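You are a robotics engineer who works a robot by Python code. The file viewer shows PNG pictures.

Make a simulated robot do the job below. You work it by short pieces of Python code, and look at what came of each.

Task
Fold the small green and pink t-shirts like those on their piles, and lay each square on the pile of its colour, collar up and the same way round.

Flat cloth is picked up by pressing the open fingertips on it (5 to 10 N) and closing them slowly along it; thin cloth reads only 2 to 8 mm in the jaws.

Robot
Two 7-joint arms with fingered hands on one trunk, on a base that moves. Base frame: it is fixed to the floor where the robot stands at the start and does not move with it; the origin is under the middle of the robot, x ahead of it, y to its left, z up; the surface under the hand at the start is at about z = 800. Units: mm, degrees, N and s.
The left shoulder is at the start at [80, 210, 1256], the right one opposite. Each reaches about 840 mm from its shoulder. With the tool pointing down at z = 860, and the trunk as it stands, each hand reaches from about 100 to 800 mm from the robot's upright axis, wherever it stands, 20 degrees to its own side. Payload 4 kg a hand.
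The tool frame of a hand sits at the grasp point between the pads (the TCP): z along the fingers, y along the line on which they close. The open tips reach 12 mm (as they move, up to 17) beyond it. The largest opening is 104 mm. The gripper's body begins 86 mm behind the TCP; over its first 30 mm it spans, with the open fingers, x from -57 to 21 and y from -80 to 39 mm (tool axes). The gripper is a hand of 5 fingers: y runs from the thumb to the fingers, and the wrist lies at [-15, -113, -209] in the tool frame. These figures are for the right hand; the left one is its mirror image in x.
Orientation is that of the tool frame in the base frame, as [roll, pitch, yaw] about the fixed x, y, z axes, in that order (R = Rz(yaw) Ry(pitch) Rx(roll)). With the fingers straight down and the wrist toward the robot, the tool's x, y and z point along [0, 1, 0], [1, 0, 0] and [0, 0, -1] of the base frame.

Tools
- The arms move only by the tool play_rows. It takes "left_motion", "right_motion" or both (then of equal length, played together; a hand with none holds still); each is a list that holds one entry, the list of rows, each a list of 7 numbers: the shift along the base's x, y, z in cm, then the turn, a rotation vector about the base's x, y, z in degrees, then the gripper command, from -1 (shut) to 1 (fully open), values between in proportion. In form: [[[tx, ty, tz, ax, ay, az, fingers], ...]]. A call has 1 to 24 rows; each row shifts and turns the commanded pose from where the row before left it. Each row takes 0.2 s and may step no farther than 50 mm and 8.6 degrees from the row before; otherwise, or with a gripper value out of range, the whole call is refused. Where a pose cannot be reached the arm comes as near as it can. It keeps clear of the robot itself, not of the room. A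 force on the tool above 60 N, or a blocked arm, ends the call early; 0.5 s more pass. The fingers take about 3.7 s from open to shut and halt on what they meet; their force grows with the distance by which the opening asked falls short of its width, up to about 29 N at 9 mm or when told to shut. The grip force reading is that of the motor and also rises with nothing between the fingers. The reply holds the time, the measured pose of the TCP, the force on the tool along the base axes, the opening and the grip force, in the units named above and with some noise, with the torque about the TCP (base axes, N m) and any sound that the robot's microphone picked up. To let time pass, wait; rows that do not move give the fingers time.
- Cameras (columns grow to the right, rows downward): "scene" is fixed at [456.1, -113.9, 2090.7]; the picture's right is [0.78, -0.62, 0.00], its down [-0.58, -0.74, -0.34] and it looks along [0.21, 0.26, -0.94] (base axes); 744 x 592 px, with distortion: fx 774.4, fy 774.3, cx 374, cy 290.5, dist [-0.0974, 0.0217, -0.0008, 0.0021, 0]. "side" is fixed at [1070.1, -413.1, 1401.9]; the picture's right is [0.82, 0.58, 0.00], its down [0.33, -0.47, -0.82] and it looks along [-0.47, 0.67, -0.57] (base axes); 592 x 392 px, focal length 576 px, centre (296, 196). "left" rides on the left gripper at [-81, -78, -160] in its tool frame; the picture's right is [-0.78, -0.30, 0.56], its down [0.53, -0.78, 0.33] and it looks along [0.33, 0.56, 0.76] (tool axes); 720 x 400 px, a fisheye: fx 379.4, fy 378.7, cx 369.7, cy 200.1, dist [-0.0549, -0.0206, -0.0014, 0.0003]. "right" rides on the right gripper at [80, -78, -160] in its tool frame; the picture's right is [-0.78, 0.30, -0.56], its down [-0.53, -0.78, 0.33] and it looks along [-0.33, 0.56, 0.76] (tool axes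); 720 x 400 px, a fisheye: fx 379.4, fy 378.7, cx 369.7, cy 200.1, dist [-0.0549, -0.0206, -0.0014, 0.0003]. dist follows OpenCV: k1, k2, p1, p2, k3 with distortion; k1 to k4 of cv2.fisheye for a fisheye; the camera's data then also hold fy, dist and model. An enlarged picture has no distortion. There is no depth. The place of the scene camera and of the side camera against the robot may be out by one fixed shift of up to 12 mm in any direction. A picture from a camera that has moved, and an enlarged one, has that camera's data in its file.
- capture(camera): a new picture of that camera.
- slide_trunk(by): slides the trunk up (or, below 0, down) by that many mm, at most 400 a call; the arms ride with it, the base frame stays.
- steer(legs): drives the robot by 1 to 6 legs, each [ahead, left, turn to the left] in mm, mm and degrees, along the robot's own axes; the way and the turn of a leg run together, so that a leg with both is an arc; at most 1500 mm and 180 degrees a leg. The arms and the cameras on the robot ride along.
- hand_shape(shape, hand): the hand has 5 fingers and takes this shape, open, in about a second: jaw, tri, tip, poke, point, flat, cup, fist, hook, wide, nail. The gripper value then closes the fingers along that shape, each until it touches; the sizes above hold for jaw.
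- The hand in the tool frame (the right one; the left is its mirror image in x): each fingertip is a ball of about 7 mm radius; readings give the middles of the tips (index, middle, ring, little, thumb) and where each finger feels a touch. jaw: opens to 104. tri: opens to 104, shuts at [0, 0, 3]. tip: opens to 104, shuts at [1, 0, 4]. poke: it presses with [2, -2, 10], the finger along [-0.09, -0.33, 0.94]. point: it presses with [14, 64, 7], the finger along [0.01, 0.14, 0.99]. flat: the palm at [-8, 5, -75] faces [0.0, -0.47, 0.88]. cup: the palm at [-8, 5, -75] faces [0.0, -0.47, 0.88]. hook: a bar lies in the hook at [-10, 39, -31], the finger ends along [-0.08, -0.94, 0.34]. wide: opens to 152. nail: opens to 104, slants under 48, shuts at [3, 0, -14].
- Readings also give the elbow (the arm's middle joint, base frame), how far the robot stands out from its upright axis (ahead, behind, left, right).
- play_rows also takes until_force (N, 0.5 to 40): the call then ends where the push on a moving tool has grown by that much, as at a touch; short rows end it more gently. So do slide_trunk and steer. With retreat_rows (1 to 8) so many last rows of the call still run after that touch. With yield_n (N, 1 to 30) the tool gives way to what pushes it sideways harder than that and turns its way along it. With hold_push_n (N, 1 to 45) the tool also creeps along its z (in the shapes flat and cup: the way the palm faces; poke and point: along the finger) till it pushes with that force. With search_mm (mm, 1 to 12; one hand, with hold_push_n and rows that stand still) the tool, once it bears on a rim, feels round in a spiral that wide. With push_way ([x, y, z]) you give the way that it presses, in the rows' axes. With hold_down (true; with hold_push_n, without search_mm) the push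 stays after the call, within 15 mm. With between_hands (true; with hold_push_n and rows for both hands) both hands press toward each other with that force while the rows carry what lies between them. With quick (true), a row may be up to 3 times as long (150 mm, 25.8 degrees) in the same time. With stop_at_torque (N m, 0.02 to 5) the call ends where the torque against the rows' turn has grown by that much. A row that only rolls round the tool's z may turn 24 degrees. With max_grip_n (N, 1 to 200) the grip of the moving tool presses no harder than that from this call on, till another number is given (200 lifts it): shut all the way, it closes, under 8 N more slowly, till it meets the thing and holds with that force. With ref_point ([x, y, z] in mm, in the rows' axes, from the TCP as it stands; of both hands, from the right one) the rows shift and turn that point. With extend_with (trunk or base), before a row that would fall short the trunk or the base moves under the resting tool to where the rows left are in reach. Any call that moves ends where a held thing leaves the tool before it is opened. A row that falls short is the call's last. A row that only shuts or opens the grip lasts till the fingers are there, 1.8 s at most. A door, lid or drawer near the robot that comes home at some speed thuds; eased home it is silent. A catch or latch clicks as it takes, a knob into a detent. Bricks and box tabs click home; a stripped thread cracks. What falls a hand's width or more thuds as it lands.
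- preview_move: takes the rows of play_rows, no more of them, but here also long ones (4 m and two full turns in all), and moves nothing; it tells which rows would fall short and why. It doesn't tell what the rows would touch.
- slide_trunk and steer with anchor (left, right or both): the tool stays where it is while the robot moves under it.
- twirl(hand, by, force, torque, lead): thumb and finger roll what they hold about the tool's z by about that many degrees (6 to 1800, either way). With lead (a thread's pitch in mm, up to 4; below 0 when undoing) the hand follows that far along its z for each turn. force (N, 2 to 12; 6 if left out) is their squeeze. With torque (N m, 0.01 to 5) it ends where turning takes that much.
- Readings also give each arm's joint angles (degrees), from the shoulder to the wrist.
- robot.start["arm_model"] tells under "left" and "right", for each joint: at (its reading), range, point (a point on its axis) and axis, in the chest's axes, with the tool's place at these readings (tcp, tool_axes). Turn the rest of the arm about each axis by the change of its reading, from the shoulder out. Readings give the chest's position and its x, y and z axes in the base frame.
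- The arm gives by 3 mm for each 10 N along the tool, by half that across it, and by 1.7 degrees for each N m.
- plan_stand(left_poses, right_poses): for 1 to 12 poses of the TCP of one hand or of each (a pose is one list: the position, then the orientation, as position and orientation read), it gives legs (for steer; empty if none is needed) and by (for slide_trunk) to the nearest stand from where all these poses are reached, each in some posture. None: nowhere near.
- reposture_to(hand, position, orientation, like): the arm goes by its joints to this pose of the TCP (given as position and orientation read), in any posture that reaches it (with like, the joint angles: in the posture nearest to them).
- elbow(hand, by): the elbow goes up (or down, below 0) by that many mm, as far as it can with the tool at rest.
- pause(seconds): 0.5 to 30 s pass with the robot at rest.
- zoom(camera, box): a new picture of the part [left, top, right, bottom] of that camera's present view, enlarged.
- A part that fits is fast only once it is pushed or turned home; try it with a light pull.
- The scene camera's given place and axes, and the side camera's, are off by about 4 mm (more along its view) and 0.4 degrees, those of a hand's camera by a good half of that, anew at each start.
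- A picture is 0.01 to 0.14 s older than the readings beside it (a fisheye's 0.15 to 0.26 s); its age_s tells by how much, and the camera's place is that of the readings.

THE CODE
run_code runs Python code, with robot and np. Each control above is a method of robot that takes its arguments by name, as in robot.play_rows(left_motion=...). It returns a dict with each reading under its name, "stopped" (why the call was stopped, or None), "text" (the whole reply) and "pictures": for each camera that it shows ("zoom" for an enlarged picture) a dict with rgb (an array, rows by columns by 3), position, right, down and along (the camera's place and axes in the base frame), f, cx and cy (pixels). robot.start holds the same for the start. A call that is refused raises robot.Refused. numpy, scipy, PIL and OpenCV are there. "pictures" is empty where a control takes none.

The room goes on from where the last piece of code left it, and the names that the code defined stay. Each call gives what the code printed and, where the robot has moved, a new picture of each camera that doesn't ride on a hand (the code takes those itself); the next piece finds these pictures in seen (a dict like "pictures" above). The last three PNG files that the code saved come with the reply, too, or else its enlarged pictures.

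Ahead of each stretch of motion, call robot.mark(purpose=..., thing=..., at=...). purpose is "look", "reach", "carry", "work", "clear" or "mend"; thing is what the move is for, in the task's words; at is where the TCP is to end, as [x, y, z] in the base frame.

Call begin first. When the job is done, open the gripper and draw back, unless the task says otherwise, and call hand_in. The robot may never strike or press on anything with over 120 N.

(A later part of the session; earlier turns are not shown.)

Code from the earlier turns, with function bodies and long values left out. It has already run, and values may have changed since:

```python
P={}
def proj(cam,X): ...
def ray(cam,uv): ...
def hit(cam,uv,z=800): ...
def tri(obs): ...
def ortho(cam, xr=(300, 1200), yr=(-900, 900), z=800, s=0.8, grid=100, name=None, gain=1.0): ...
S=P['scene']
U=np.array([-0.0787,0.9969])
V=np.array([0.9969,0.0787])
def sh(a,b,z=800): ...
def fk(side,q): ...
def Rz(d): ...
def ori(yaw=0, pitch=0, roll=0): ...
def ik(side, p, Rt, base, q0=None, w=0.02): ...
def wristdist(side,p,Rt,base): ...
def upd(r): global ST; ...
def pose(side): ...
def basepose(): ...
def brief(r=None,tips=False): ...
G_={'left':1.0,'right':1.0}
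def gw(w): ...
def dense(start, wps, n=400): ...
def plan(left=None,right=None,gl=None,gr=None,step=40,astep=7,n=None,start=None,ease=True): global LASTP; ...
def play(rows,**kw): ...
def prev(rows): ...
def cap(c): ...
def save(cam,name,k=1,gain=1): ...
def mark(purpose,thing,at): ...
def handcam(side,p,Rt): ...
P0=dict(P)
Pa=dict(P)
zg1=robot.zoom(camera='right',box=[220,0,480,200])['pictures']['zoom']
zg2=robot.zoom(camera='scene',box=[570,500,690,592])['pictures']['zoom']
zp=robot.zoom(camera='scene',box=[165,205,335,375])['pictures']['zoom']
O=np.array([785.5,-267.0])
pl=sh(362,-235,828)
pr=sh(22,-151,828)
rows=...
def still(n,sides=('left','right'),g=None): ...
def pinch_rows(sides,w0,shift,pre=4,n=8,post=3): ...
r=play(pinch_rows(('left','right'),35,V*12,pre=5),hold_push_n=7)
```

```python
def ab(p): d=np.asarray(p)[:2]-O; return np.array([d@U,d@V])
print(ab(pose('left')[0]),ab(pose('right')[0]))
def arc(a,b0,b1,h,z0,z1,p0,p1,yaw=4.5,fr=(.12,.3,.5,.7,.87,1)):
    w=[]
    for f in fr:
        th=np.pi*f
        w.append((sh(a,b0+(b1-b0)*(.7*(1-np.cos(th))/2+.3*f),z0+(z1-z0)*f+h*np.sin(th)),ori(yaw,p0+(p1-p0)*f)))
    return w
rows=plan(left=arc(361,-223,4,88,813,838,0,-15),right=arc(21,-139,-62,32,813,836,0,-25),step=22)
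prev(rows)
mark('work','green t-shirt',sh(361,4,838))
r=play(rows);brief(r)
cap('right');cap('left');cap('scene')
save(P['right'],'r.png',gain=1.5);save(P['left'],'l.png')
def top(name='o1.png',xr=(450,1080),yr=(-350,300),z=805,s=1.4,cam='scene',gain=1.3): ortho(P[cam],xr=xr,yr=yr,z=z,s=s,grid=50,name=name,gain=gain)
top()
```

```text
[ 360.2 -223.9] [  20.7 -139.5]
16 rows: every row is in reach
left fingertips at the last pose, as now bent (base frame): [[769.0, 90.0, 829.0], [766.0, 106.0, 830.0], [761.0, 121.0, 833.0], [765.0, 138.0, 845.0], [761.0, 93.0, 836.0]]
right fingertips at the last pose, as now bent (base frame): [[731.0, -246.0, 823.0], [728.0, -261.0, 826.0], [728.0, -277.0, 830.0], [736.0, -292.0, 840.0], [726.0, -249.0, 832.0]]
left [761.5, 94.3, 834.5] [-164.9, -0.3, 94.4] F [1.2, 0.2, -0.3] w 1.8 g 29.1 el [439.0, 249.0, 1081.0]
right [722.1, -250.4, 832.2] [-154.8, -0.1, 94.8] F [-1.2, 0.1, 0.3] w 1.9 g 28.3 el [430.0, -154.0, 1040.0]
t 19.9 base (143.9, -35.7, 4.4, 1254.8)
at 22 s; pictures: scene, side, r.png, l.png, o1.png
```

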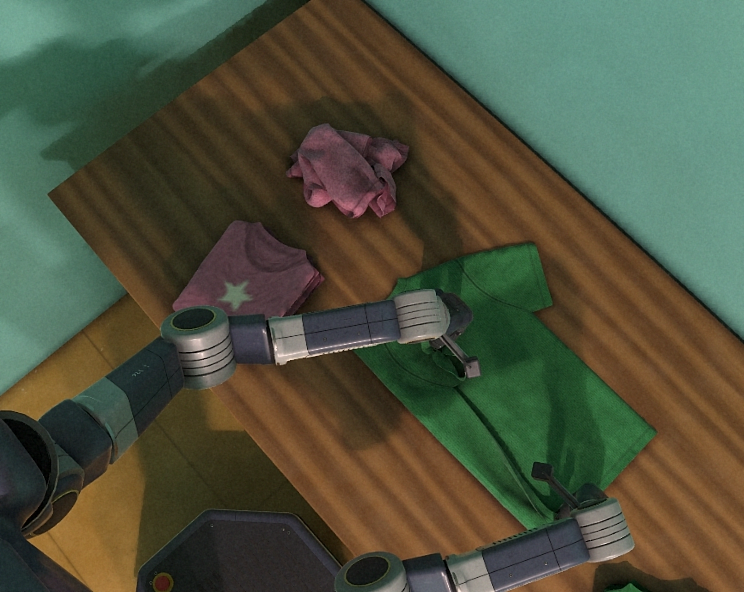

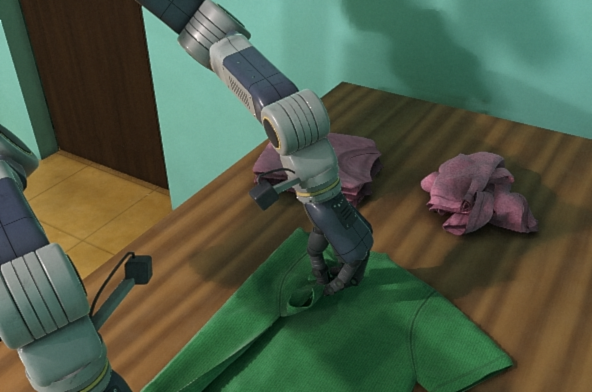

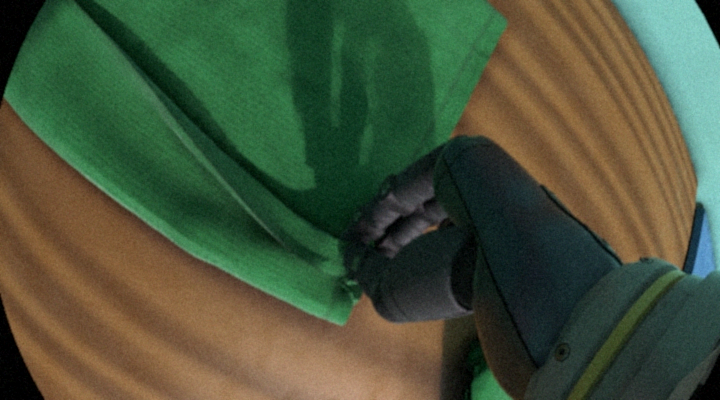

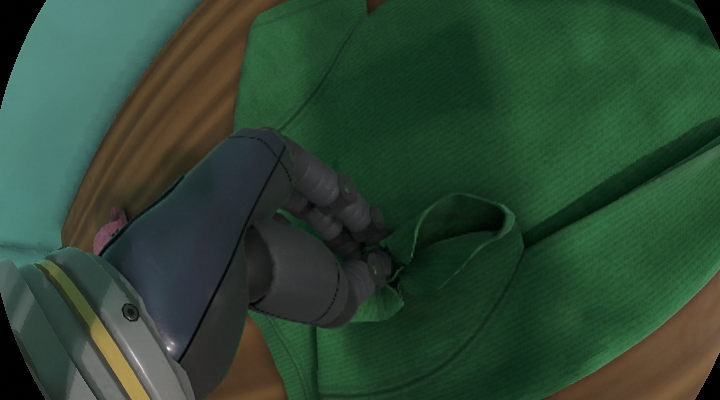

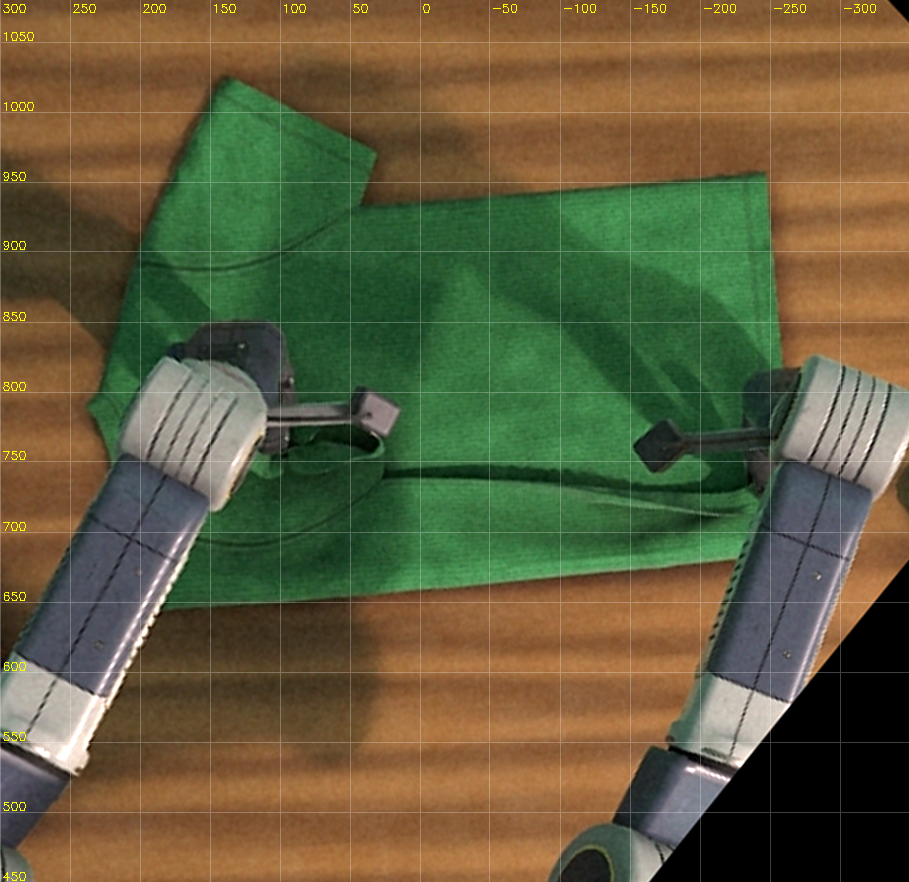

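```python
mark('clear','green t-shirt',sh(361,70,900))
rows=plan(left=[(sh(361,20,829),ori(4.5,-13))],right=[(sh(21,-47,830),ori(4.5,-25))],gl=lambda f:gw(6+26*f),gr=lambda f:gw(6+26*f),n=6,ease=False)
r=play(rows);brief(r)
rows=plan(left=[(sh(361,50,835),ori(4.5,-3)),(sh(361,75,890),ori(4.5,0))],right=[(sh(21,-15,833),ori(4.5,-15)),(sh(21,5,890),ori(4.5,0))],gl=gw(36),gr=gw(36),step=20)
r=play(rows);brief(r)
cap('right');cap('left');cap('scene')
save(P['right'],'r.png',gain=1.5);save(P['left'],'l.png');top()
```

```text
left [777.5, 94.2, 829.1] [-167.1, 0.1, 94.8] F [-1.3, -0.3, 0.3] w 29.8 g 0.0 el [443.0, 242.0, 1083.0]
right [737.0, -249.8, 829.0] [-154.7, -0.1, 94.2] F [-2.7, -0.7, 0.5] w 30.2 g 0.1 el [440.9, -158.9, 1049.0]
t 23.8 base (143.9, -35.7, 4.4, 1254.8)
left [831.8, 99.0, 890.5] [-179.8, 0.2, 94.4] F [-0.8, -0.9, 0.3] w 34.2 g 0.1 el [452.0, 252.0, 1100.0]
right [788.2, -245.1, 890.8] [180.0, 0.2, 94.7] F [-0.3, 0.0, -1.3] w 34.6 g 0.0 el [410.0, -140.0, 1030.0]
t 25.7 base (143.9, -35.7, 4.4, 1254.8)
at 26 s; pictures: scene, side, r.png, l.png, o1.png
```

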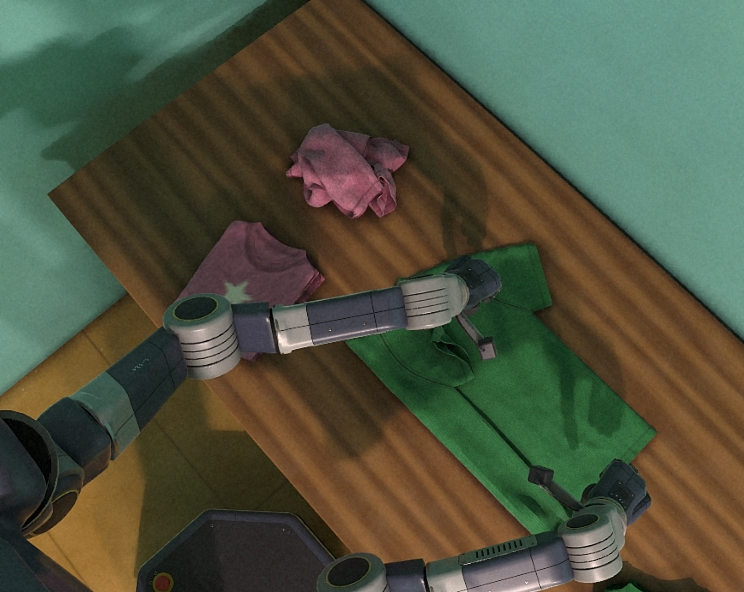

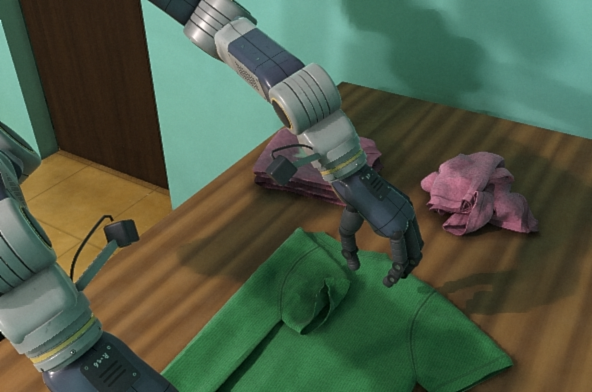

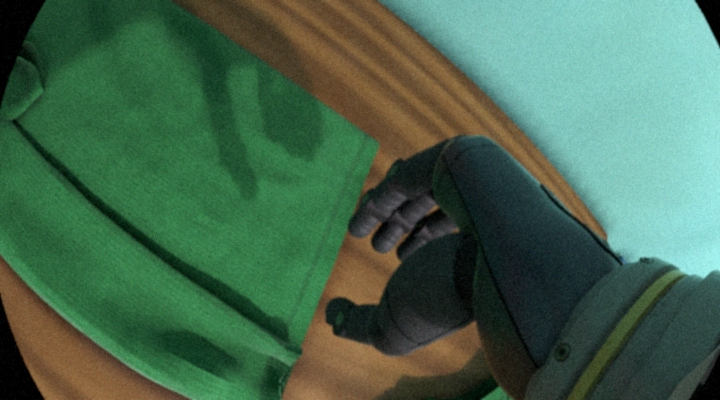

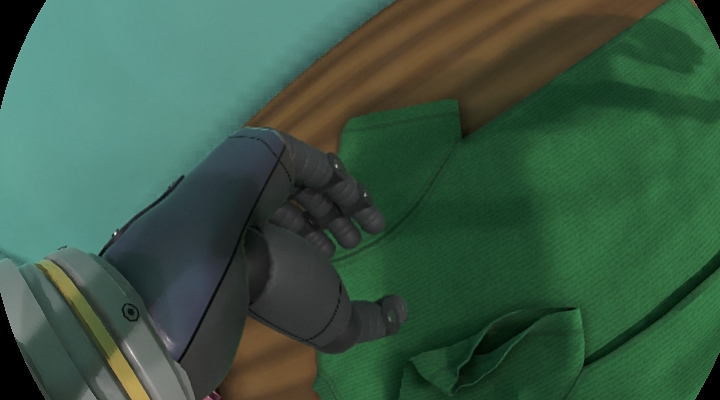

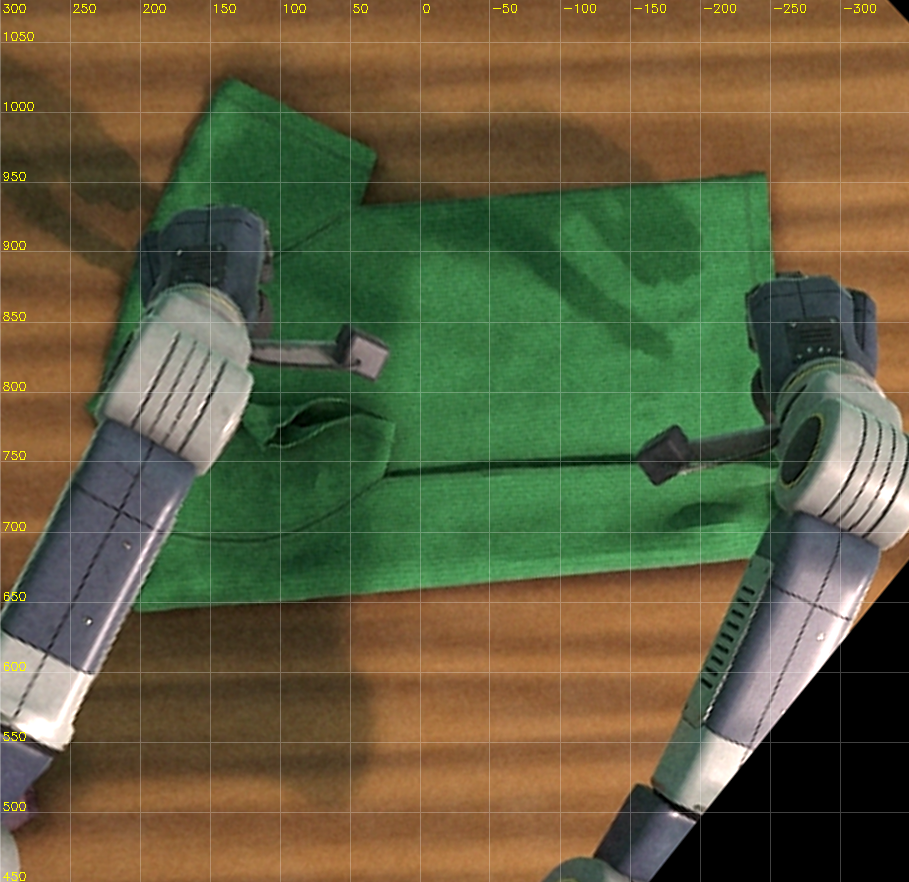

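```python
zs=robot.zoom(camera='side',box=[250,240,400,360]);zl=robot.zoom(camera='left',box=[380,240,620,400]);zr=robot.zoom(camera='right',box=[150,250,370,400])
```

```text
at 26 s; pictures: 053_zoom.png, 054_zoom.png, 055_zoom.png
```

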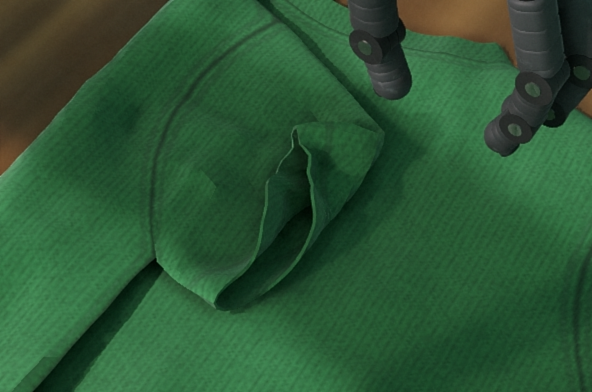

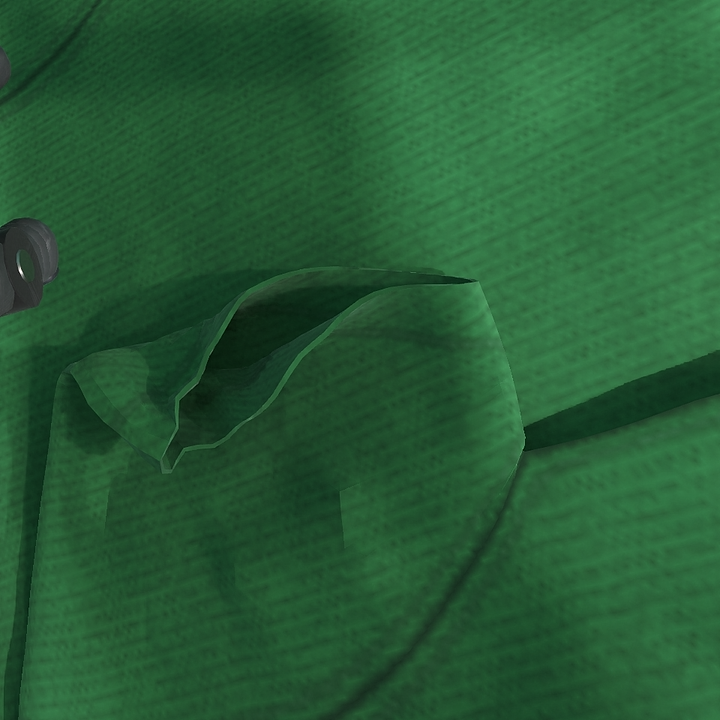

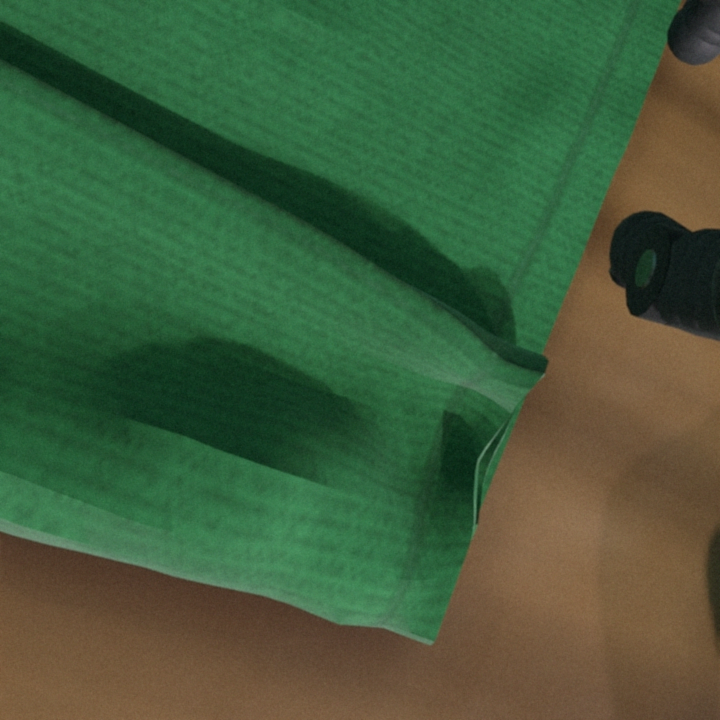

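```python
zs=zs['pictures']['zoom'];zl=zl['pictures']['zoom'];zr=zr['pictures']['zoom']
print('tip',tri([(zs,(295,127)),(zl,(167,471))]))
print('bend',tri([(zs,(383,132)),(zl,(64,374))]))
print('cuffbot',tri([(zs,(218,308)),(zl,(477,283))]))
print('pit',tri([(zs,(157,261)),(zl,(525,449))]))
for z in (810,820,830): print(z,hit(zr,(547,365),z),hit(zr,(433,643),z),ab(hit(zr,(547,365),z)),ab(hit(zr,(433,643),z)))
print(ab(tri([(zs,(295,127)),(zl,(167,471))])[0]),ab(tri([(zs,(383,132)),(zl,(64,374))])[0]))
print('far hem',ab(hit(P['right'],(378,139),803)),'far cuff',ab(hit(P['left'],(344,120),803)),ab(hit(P['left'],(457,99),803)),'pit',ab(hit(P['left'],(462,138),803)))
print([ab(hit(P['scene'],uv,803)) for uv in [(657,432),(534,243),(552,306),(533,312)]])
```

```text
tip (array([759. ,  99. , 844.1]), [np.float64(0.24046681338792522), np.float64(0.24046681338824458)])
bend (array([788.5, 122.9, 838.3]), [np.float64(0.7918328221439396), np.float64(0.7918328221438875)])
cuffbot (array([778. ,  14.9, 820.2]), [np.float64(0.498772485993081), np.float64(0.4987724859931492)])
pit (array([742.5,  23.4, 817.8]), [np.float64(1.4608633559970206), np.float64(1.4608633559967845)])
810 [ 750.5 -268.6  810. ] [ 689.  -272.7  810. ] [  1.1 -35. ] [  1.9 -96.7]
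820 [ 748.6 -264.6  820. ] [ 689.6 -268.5  820. ] [  5.3 -36.6] [  6.1 -95.7]
830 [ 746.7 -260.5  830. ] [ 690.2 -264.3  830. ] [  9.5 -38.2] [ 10.2 -94.7]
[367.    2.4] [388.5  33.7]
far hem [  7.2 171.8] far cuff [382.8 278.9] [278.7 213.4] pit [294.  176.6]
[array([  6.4, 172.4]), array([384.7, 270.9]), array([280.6, 206.1]), array([295.9, 173.3])]
at 26 s; pictures: none, as the robot has not moved
```

```python
mark('work','green t-shirt',sh(368,85,832))
o=ori(4.5)
rows=plan(left=[(sh(364,-25,880),o),(sh(366,-48,836),o),(sh(368,-15,831),o),(sh(368,80,830),o),(sh(366,92,870),ori(4.5,4))],
          right=[(sh(20,-70,875),o),(sh(18,-92,836),o),(sh(18,-65,829),o),(sh(18,20,827),o),(sh(20,30,870),o)],step=20)
prev(rows)
r=play(rows);brief(r)
cap('right');cap('left');cap('scene')
save(P['right'],'r.png',gain=1.5);save(P['left'],'l.png');top()
```

```text
18 rows: every row is in reach
left fingertips at the last pose, as now bent (base frame): [[873.0, 101.0, 868.0], [872.0, 118.0, 868.0], [871.0, 134.0, 871.0], [870.0, 150.0, 884.0], [822.0, 103.0, 865.0]]
right fingertips at the last pose, as now bent (base frame): [[838.0, -237.0, 866.0], [840.0, -254.0, 866.0], [841.0, -270.0, 870.0], [845.0, -286.0, 882.0], [789.0, -247.0, 866.0]]
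left [847.9, 104.9, 869.9] [176.2, -0.2, 94.6] F [-1.1, 0.5, 1.5] w 34.2 g 0.1 el [450.0, 246.0, 1096.0]
right [814.7, -245.2, 869.8] [179.8, 0.0, 94.3] F [1.2, 0.7, -2.1] w 34.6 g 0.2 el [427.0, -146.0, 1042.0]
t 29.9 base (143.9, -35.7, 4.4, 1256.0)
at 30 s; pictures: scene, side, r.png, l.png, o1.png
```

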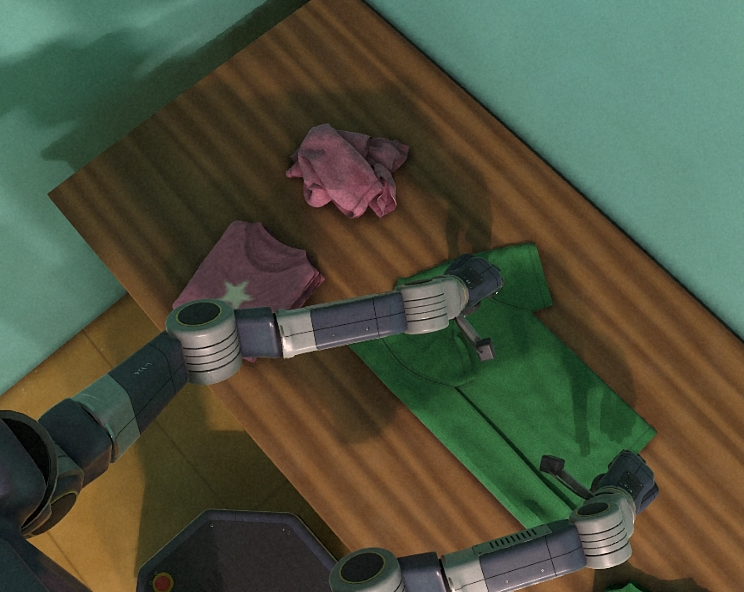

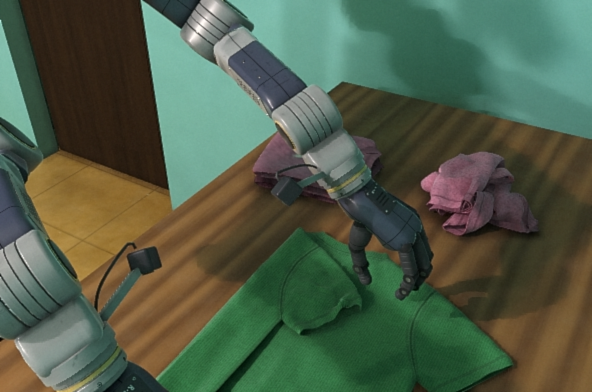

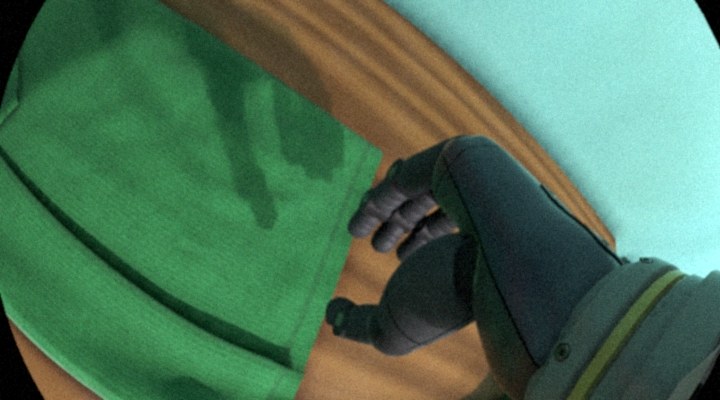

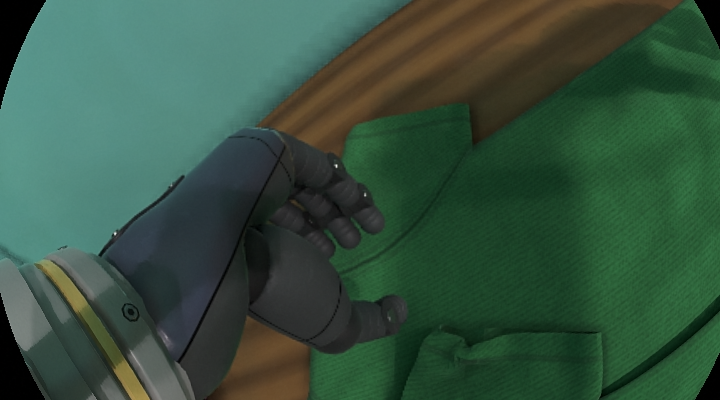

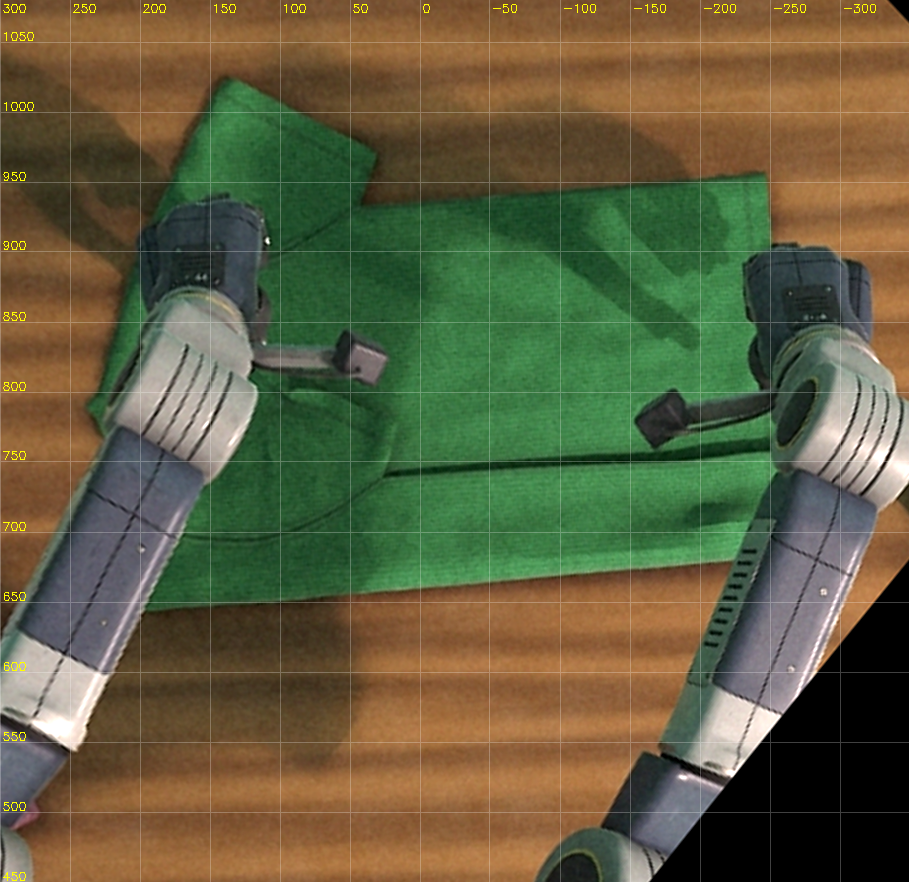

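```python
mark('reach','green t-shirt',sh(363,227,870))
r=upd(robot.steer(legs=[[140,0,0]]));brief(r)
cap('right');cap('left');cap('scene')
save(P['right'],'r.png',gain=1.5);save(P['left'],'l.png')
print(ab(pose('left')[0]),ab(pose('right')[0]))
```

```text
left [988.3, 113.3, 870.1] [176.0, -0.2, 94.4] F [-1.3, -0.8, -0.2] w 34.2 g 0.0 el [590.0, 256.0, 1096.0]
right [953.2, -236.6, 869.4] [179.8, 0.0, 94.1] F [0.3, 1.1, -0.8] w 34.6 g 0.1 el [565.1, -136.0, 1042.0]
t 32.0 base (282.8, -20.0, 4.3, 1256.0)
[363.2 232.1] [ 17.1 169.6]
at 32 s; pictures: scene, side, r.png, l.png
```

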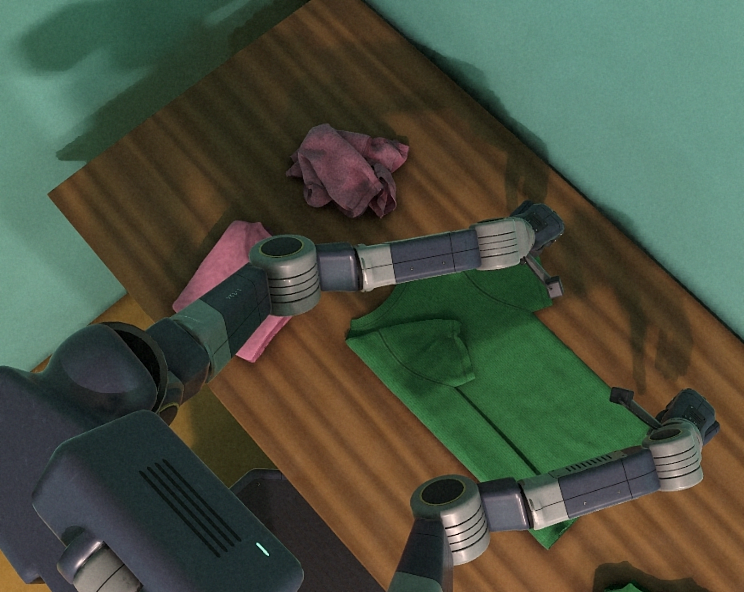

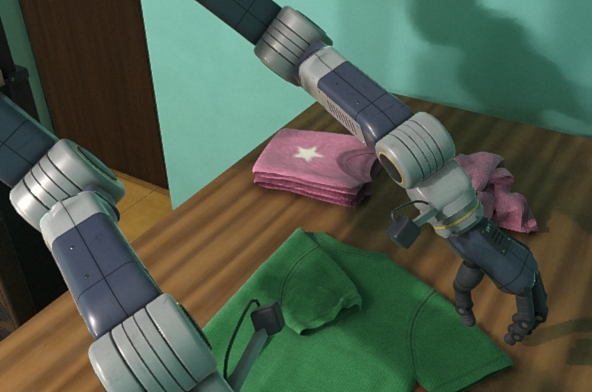

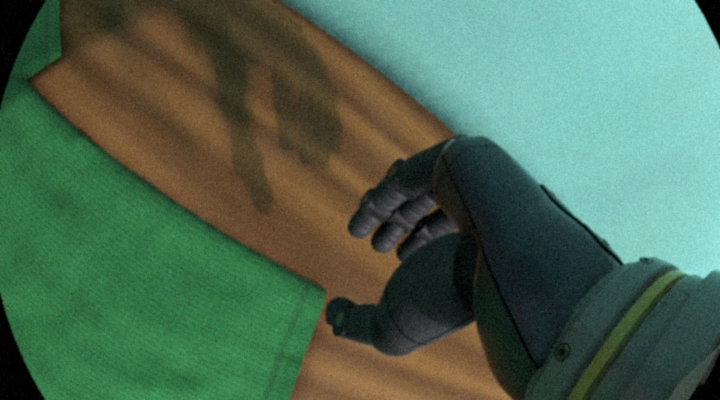

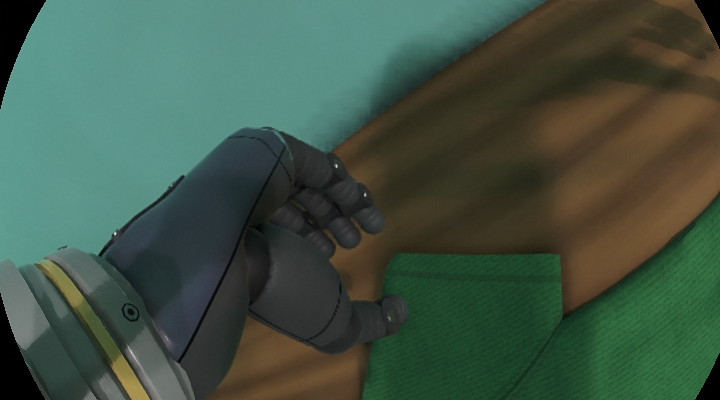

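```python
print('far hem',ab(hit(P['right'],(326,289),805)),'far cuff',ab(hit(P['left'],(393,253),806)),ab(hit(P['left'],(560,254),806)))
print('near fold edge',[ab(hit(P['scene'],uv,808)) for uv in [(346,340),(548,549),(352,320)]])
pl=sh(363,228,819); pr=sh(29,140,819)
rows=plan(right=[(sh(26,147,845),o),(pr,o)],left=[(sh(363,229,845),ori(4.5,1)),(pl,o)],step=18)
prev(rows)
mark('reach','green t-shirt',pl)
r=play(rows);brief(r)
def pinch_rows(sides,w0,shift,pre=5,n=8,post=3,lead=1):
    out={}
    for s in sides:
        w=w0[s] if isinstance(w0,dict) else w0
        d=np.asarray(shift[s] if isinstance(shift,dict) else shift,float)/10/n
        rws=[[0,0,0,0,0,0,float(G_[s])] for i in range(pre)]
        rws+=[[0,0,0,0,0,0,gw(w*(1-(i+1)/n))] for i in range(n)]
        rws+=[[0,0,0,0,0,0,-1.0] for i in range(post)]
        for i in range(pre-lead,pre-lead+n): rws[i][0]=float(d[0]);rws[i][1]=float(d[1])
        out[s+'_motion']=[rws]
    return out
mark('work','green t-shirt',sh(363,208,813))
r=play(pinch_rows(('left','right'),35,-V*20,pre=7),hold_push_n=7);brief(r,True)
cap('right');cap('left');cap('scene')
save(P['right'],'r.png',gain=1.5);save(P['left'],'l.png');top()
```

```text
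far hem [  5.2 174.1] far cuff [380.6 274.6] [280.  211.3]
near fold edge [array([ 480.4, -101.6]), array([  4.9, -99.9]), array([500. , -69.7])]
5 rows: every row is in reach
left fingertips at the last pose, as now bent (base frame): [[1009.0, 109.0, 815.0], [1007.0, 126.0, 815.0], [1006.0, 142.0, 818.0], [1007.0, 158.0, 831.0], [957.0, 111.0, 816.0]]
right fingertips at the last pose, as now bent (base frame): [[947.0, -219.0, 815.0], [948.0, -236.0, 815.0], [949.0, -252.0, 819.0], [953.0, -267.0, 831.0], [896.0, -229.0, 816.0]]
left [983.3, 113.5, 819.0] [-179.8, -0.2, 94.4] F [-1.9, 0.2, 0.4] w 34.2 g 0.1 el [594.0, 230.0, 1094.0]
right [922.0, -227.2, 818.8] [179.9, 0.1, 94.6] F [-0.2, 0.3, 0.2] w 34.6 g 0.2 el [529.0, -136.0, 1014.0]
t 34.0 base (282.8, -20.1, 4.3, 1256.0)
left [964.3, 112.7, 811.4] [179.7, 0.1, 94.4] F [-0.2, 0.4, 9.1] w 1.9 g 29.0 el [580.0, 244.0, 1078.0]
    [[-6.0, 7.3, 3.4], [11.2, 5.1, 2.5], [26.4, 4.3, 0.4], [42.7, 5.2, -12.1], [0.7, 7.8, -3.6]] [4.0, 55.4, -60.2, 34.7, 24.4, -44.5, 38.5]
right [903.6, -228.5, 812.7] [179.3, 0.1, 94.5] F [1.9, -0.4, 9.0] w 2.9 g 29.3 el [510.0, -138.0, 1003.0]
    [[7.9, 9.2, 4.3], [-11.0, 7.8, 3.6], [-27.1, 3.6, 0.8], [-43.1, 5.7, -12.2], [-0.6, 3.1, -1.8]] [-23.4, 34.7, 53.8, 67.9, -9.2, -56.4, -30.8]
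t 38.1 base (282.8, -20.1, 4.3, 1256.1)
at 39 s; pictures: scene, side, r.png, l.png, o1.png
```

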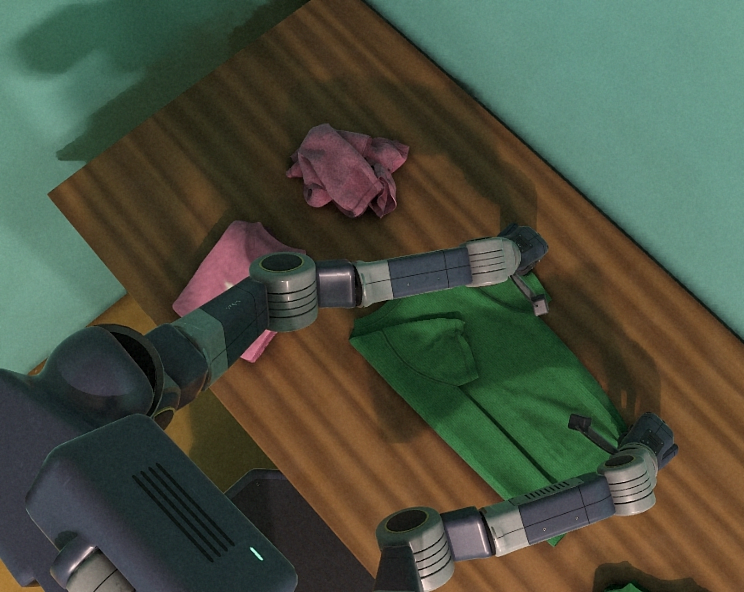

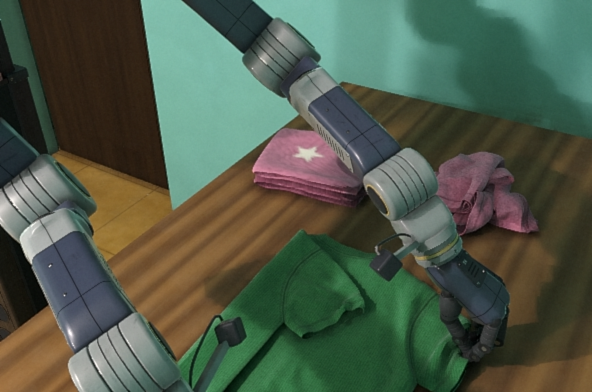

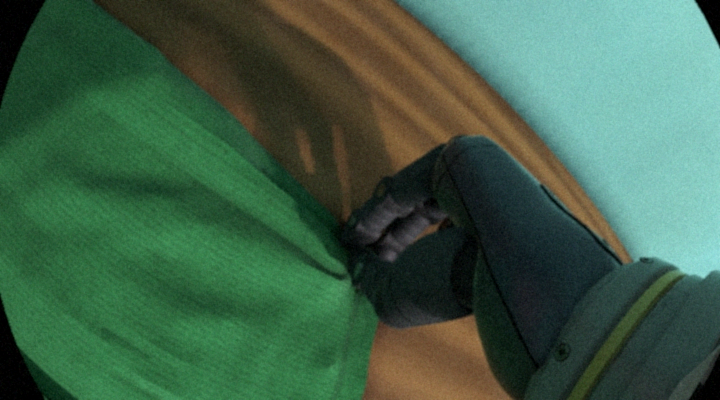

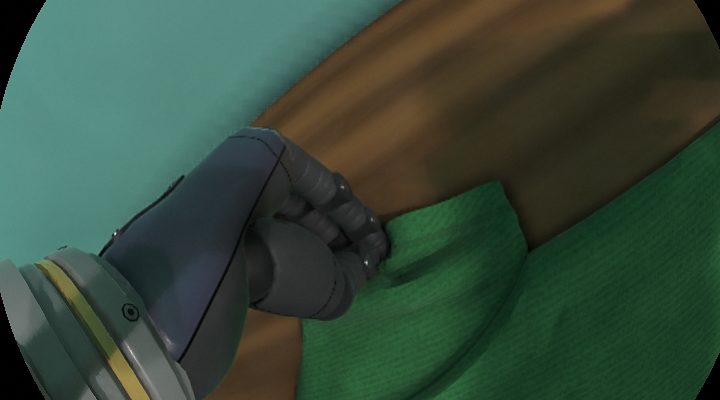

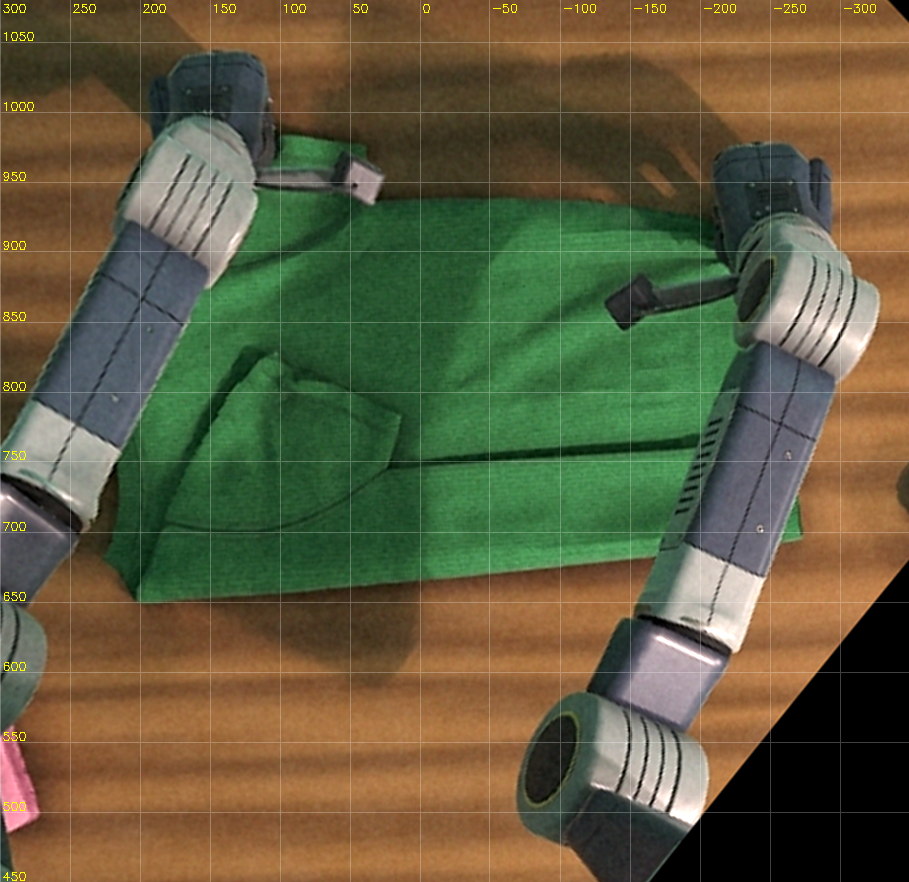

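```python
print(ab(pose('left')[0]), ab(pose('right')[0]))
rows=plan(left=arc(363,209,-8,85,812,846,0,18),right=arc(29,121,67,30,813,835,0,22),step=22)
prev(rows)
mark('work','green t-shirt',sh(363,-8,846))
r=play(rows);brief(r)
cap('right');cap('left');cap('scene')
save(P['right'],'r.png',gain=1.5);save(P['left'],'l.png');top()
```

```text
[364.5 208.1] [ 29.1 120.8]
15 rows: every row is in reach
left fingertips at the last pose, as now bent (base frame): [[757.0, 89.0, 840.0], [752.0, 106.0, 841.0], [748.0, 120.0, 842.0], [745.0, 136.0, 854.0], [753.0, 95.0, 846.0]]
right fingertips at the last pose, as now bent (base frame): [[858.0, -226.0, 829.0], [859.0, -243.0, 829.0], [853.0, -260.0, 830.0], [851.0, -276.0, 842.0], [851.0, -234.0, 833.0]]
STOPPED stopped in row 4 (left hand): the held thing left the tool; the commanded pose is now the measured one
STOPPED stopped in row 4 (left hand): the held thing left the tool; the commanded pose is now the measured one
left [933.5, 108.1, 867.2] [176.6, -0.2, 94.8] F [-0.3, 1.3, -0.5] w 1.6 g 20.9 el [554.0, 279.0, 1060.0]
right [894.6, -229.4, 830.9] [176.4, 0.0, 94.6] F [0.9, -0.7, 0.3] w 1.3 g 28.6 el [492.0, -139.0, 994.0]
t 40.4 base (282.8, -20.1, 4.3, 1256.0)
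at 40 s; pictures: scene, side, r.png, l.png, o1.png
```

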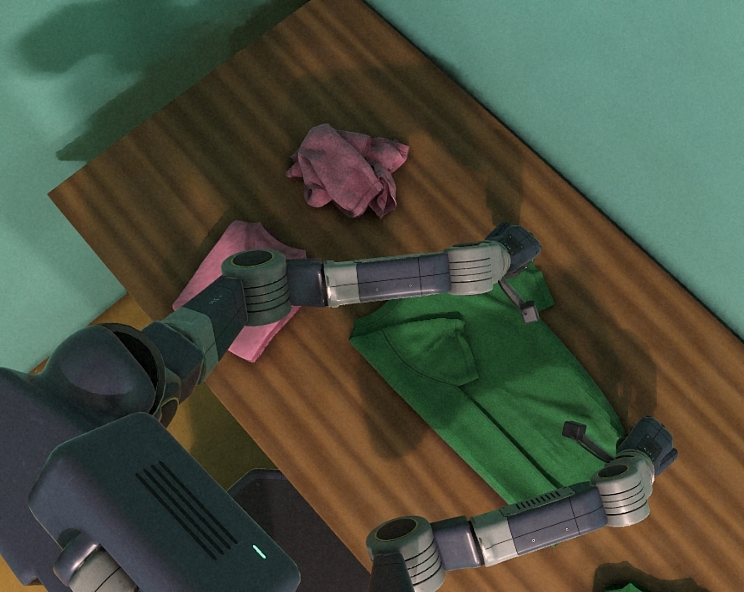

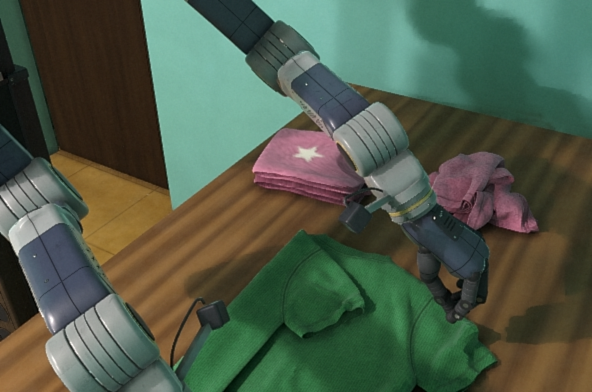

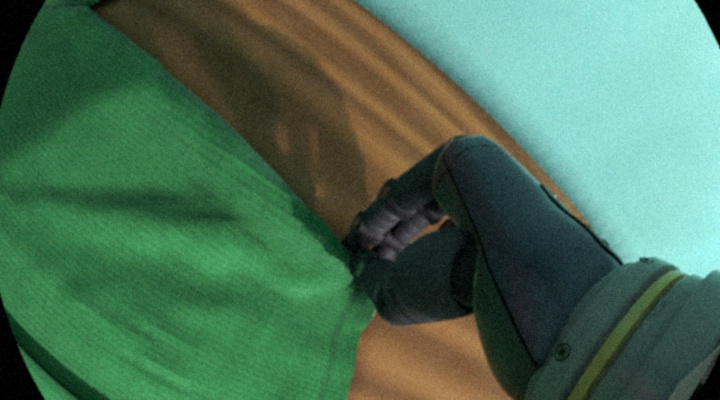

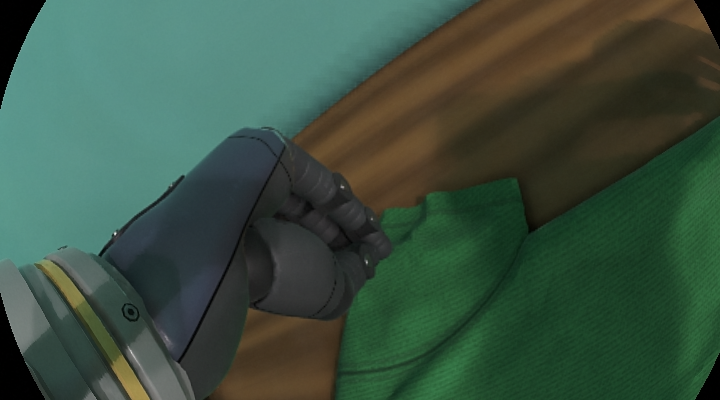

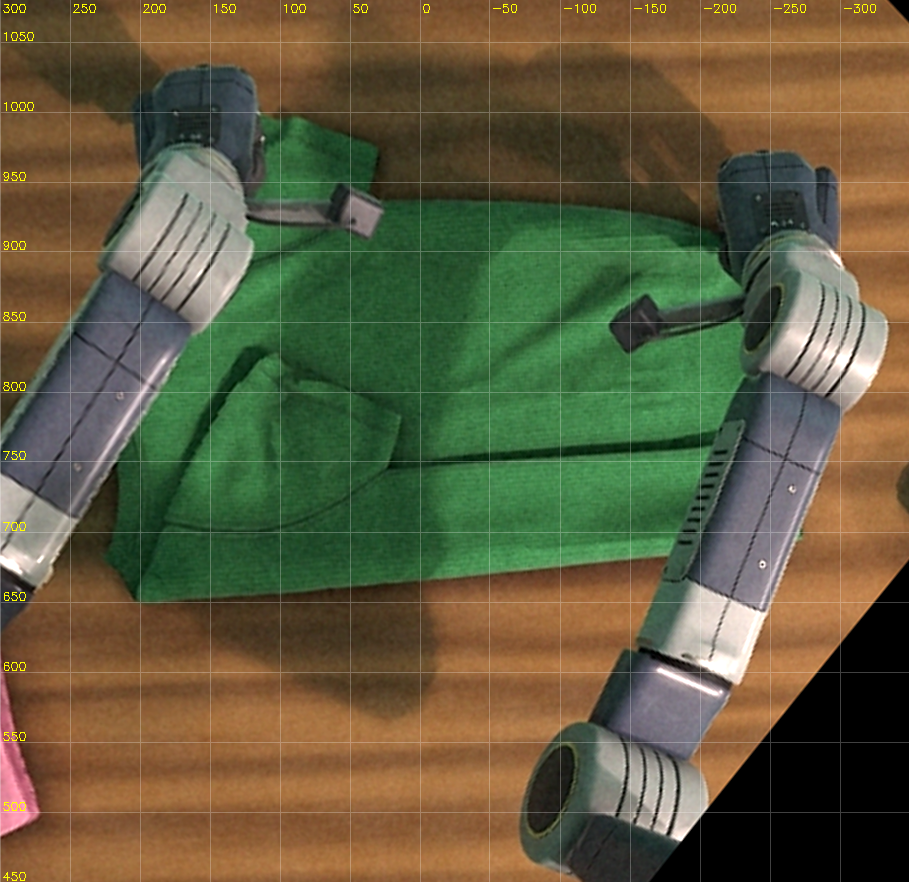

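```python
brief(None,True)
zl=robot.zoom(camera='left',box=[320,140,560,360])['pictures']['zoom'];zr=robot.zoom(camera='right',box=[260,170,460,370])['pictures']['zoom'];zs=robot.zoom(camera='side',box=[380,270,540,392])['pictures']['zoom']
print(ab(hit(P['left'],(517,179),806)),ab(hit(P['left'],(384,210),808)),ab(hit(P['left'],(428,194),812)),ab(hit(P['left'],(337,380),806)),ab(hit(P['left'],(345,318),806)))
```

```text
left [933.5, 108.1, 867.2] [176.6, -0.2, 94.8] F [-0.3, 1.3, -0.5] w 1.6 g 20.9 el [554.0, 279.0, 1060.0]
    [[-4.9, 8.6, 4.2], [11.2, 5.1, 2.5], [26.9, 2.6, 0.0], [42.8, 4.7, -11.4], [0.7, 7.8, -3.6]] [13.7, 51.0, -61.9, 59.0, 16.3, -57.8, 43.9]
right [894.6, -229.4, 830.9] [176.4, 0.0, 94.6] F [0.9, -0.7, 0.3] w 1.3 g 28.6 el [492.0, -139.0, 994.0]
    [[6.6, 8.9, 4.1], [-10.5, 9.0, 3.5], [-26.6, 2.3, 0.9], [-43.0, 3.6, -12.5], [-0.9, 4.1, -1.4]] [-26.4, 31.3, 54.4, 75.2, -5.3, -58.0, -31.0]
t 40.4 base (282.8, -20.1, 4.3, 1256.0)
[278.4 213.7] [372.8 251.3] [335.9 238.7] [453.3 146.8] [431.8 189.5]
at 40 s; pictures: 080_zoom.png, 081_zoom.png, 082_zoom.png
```

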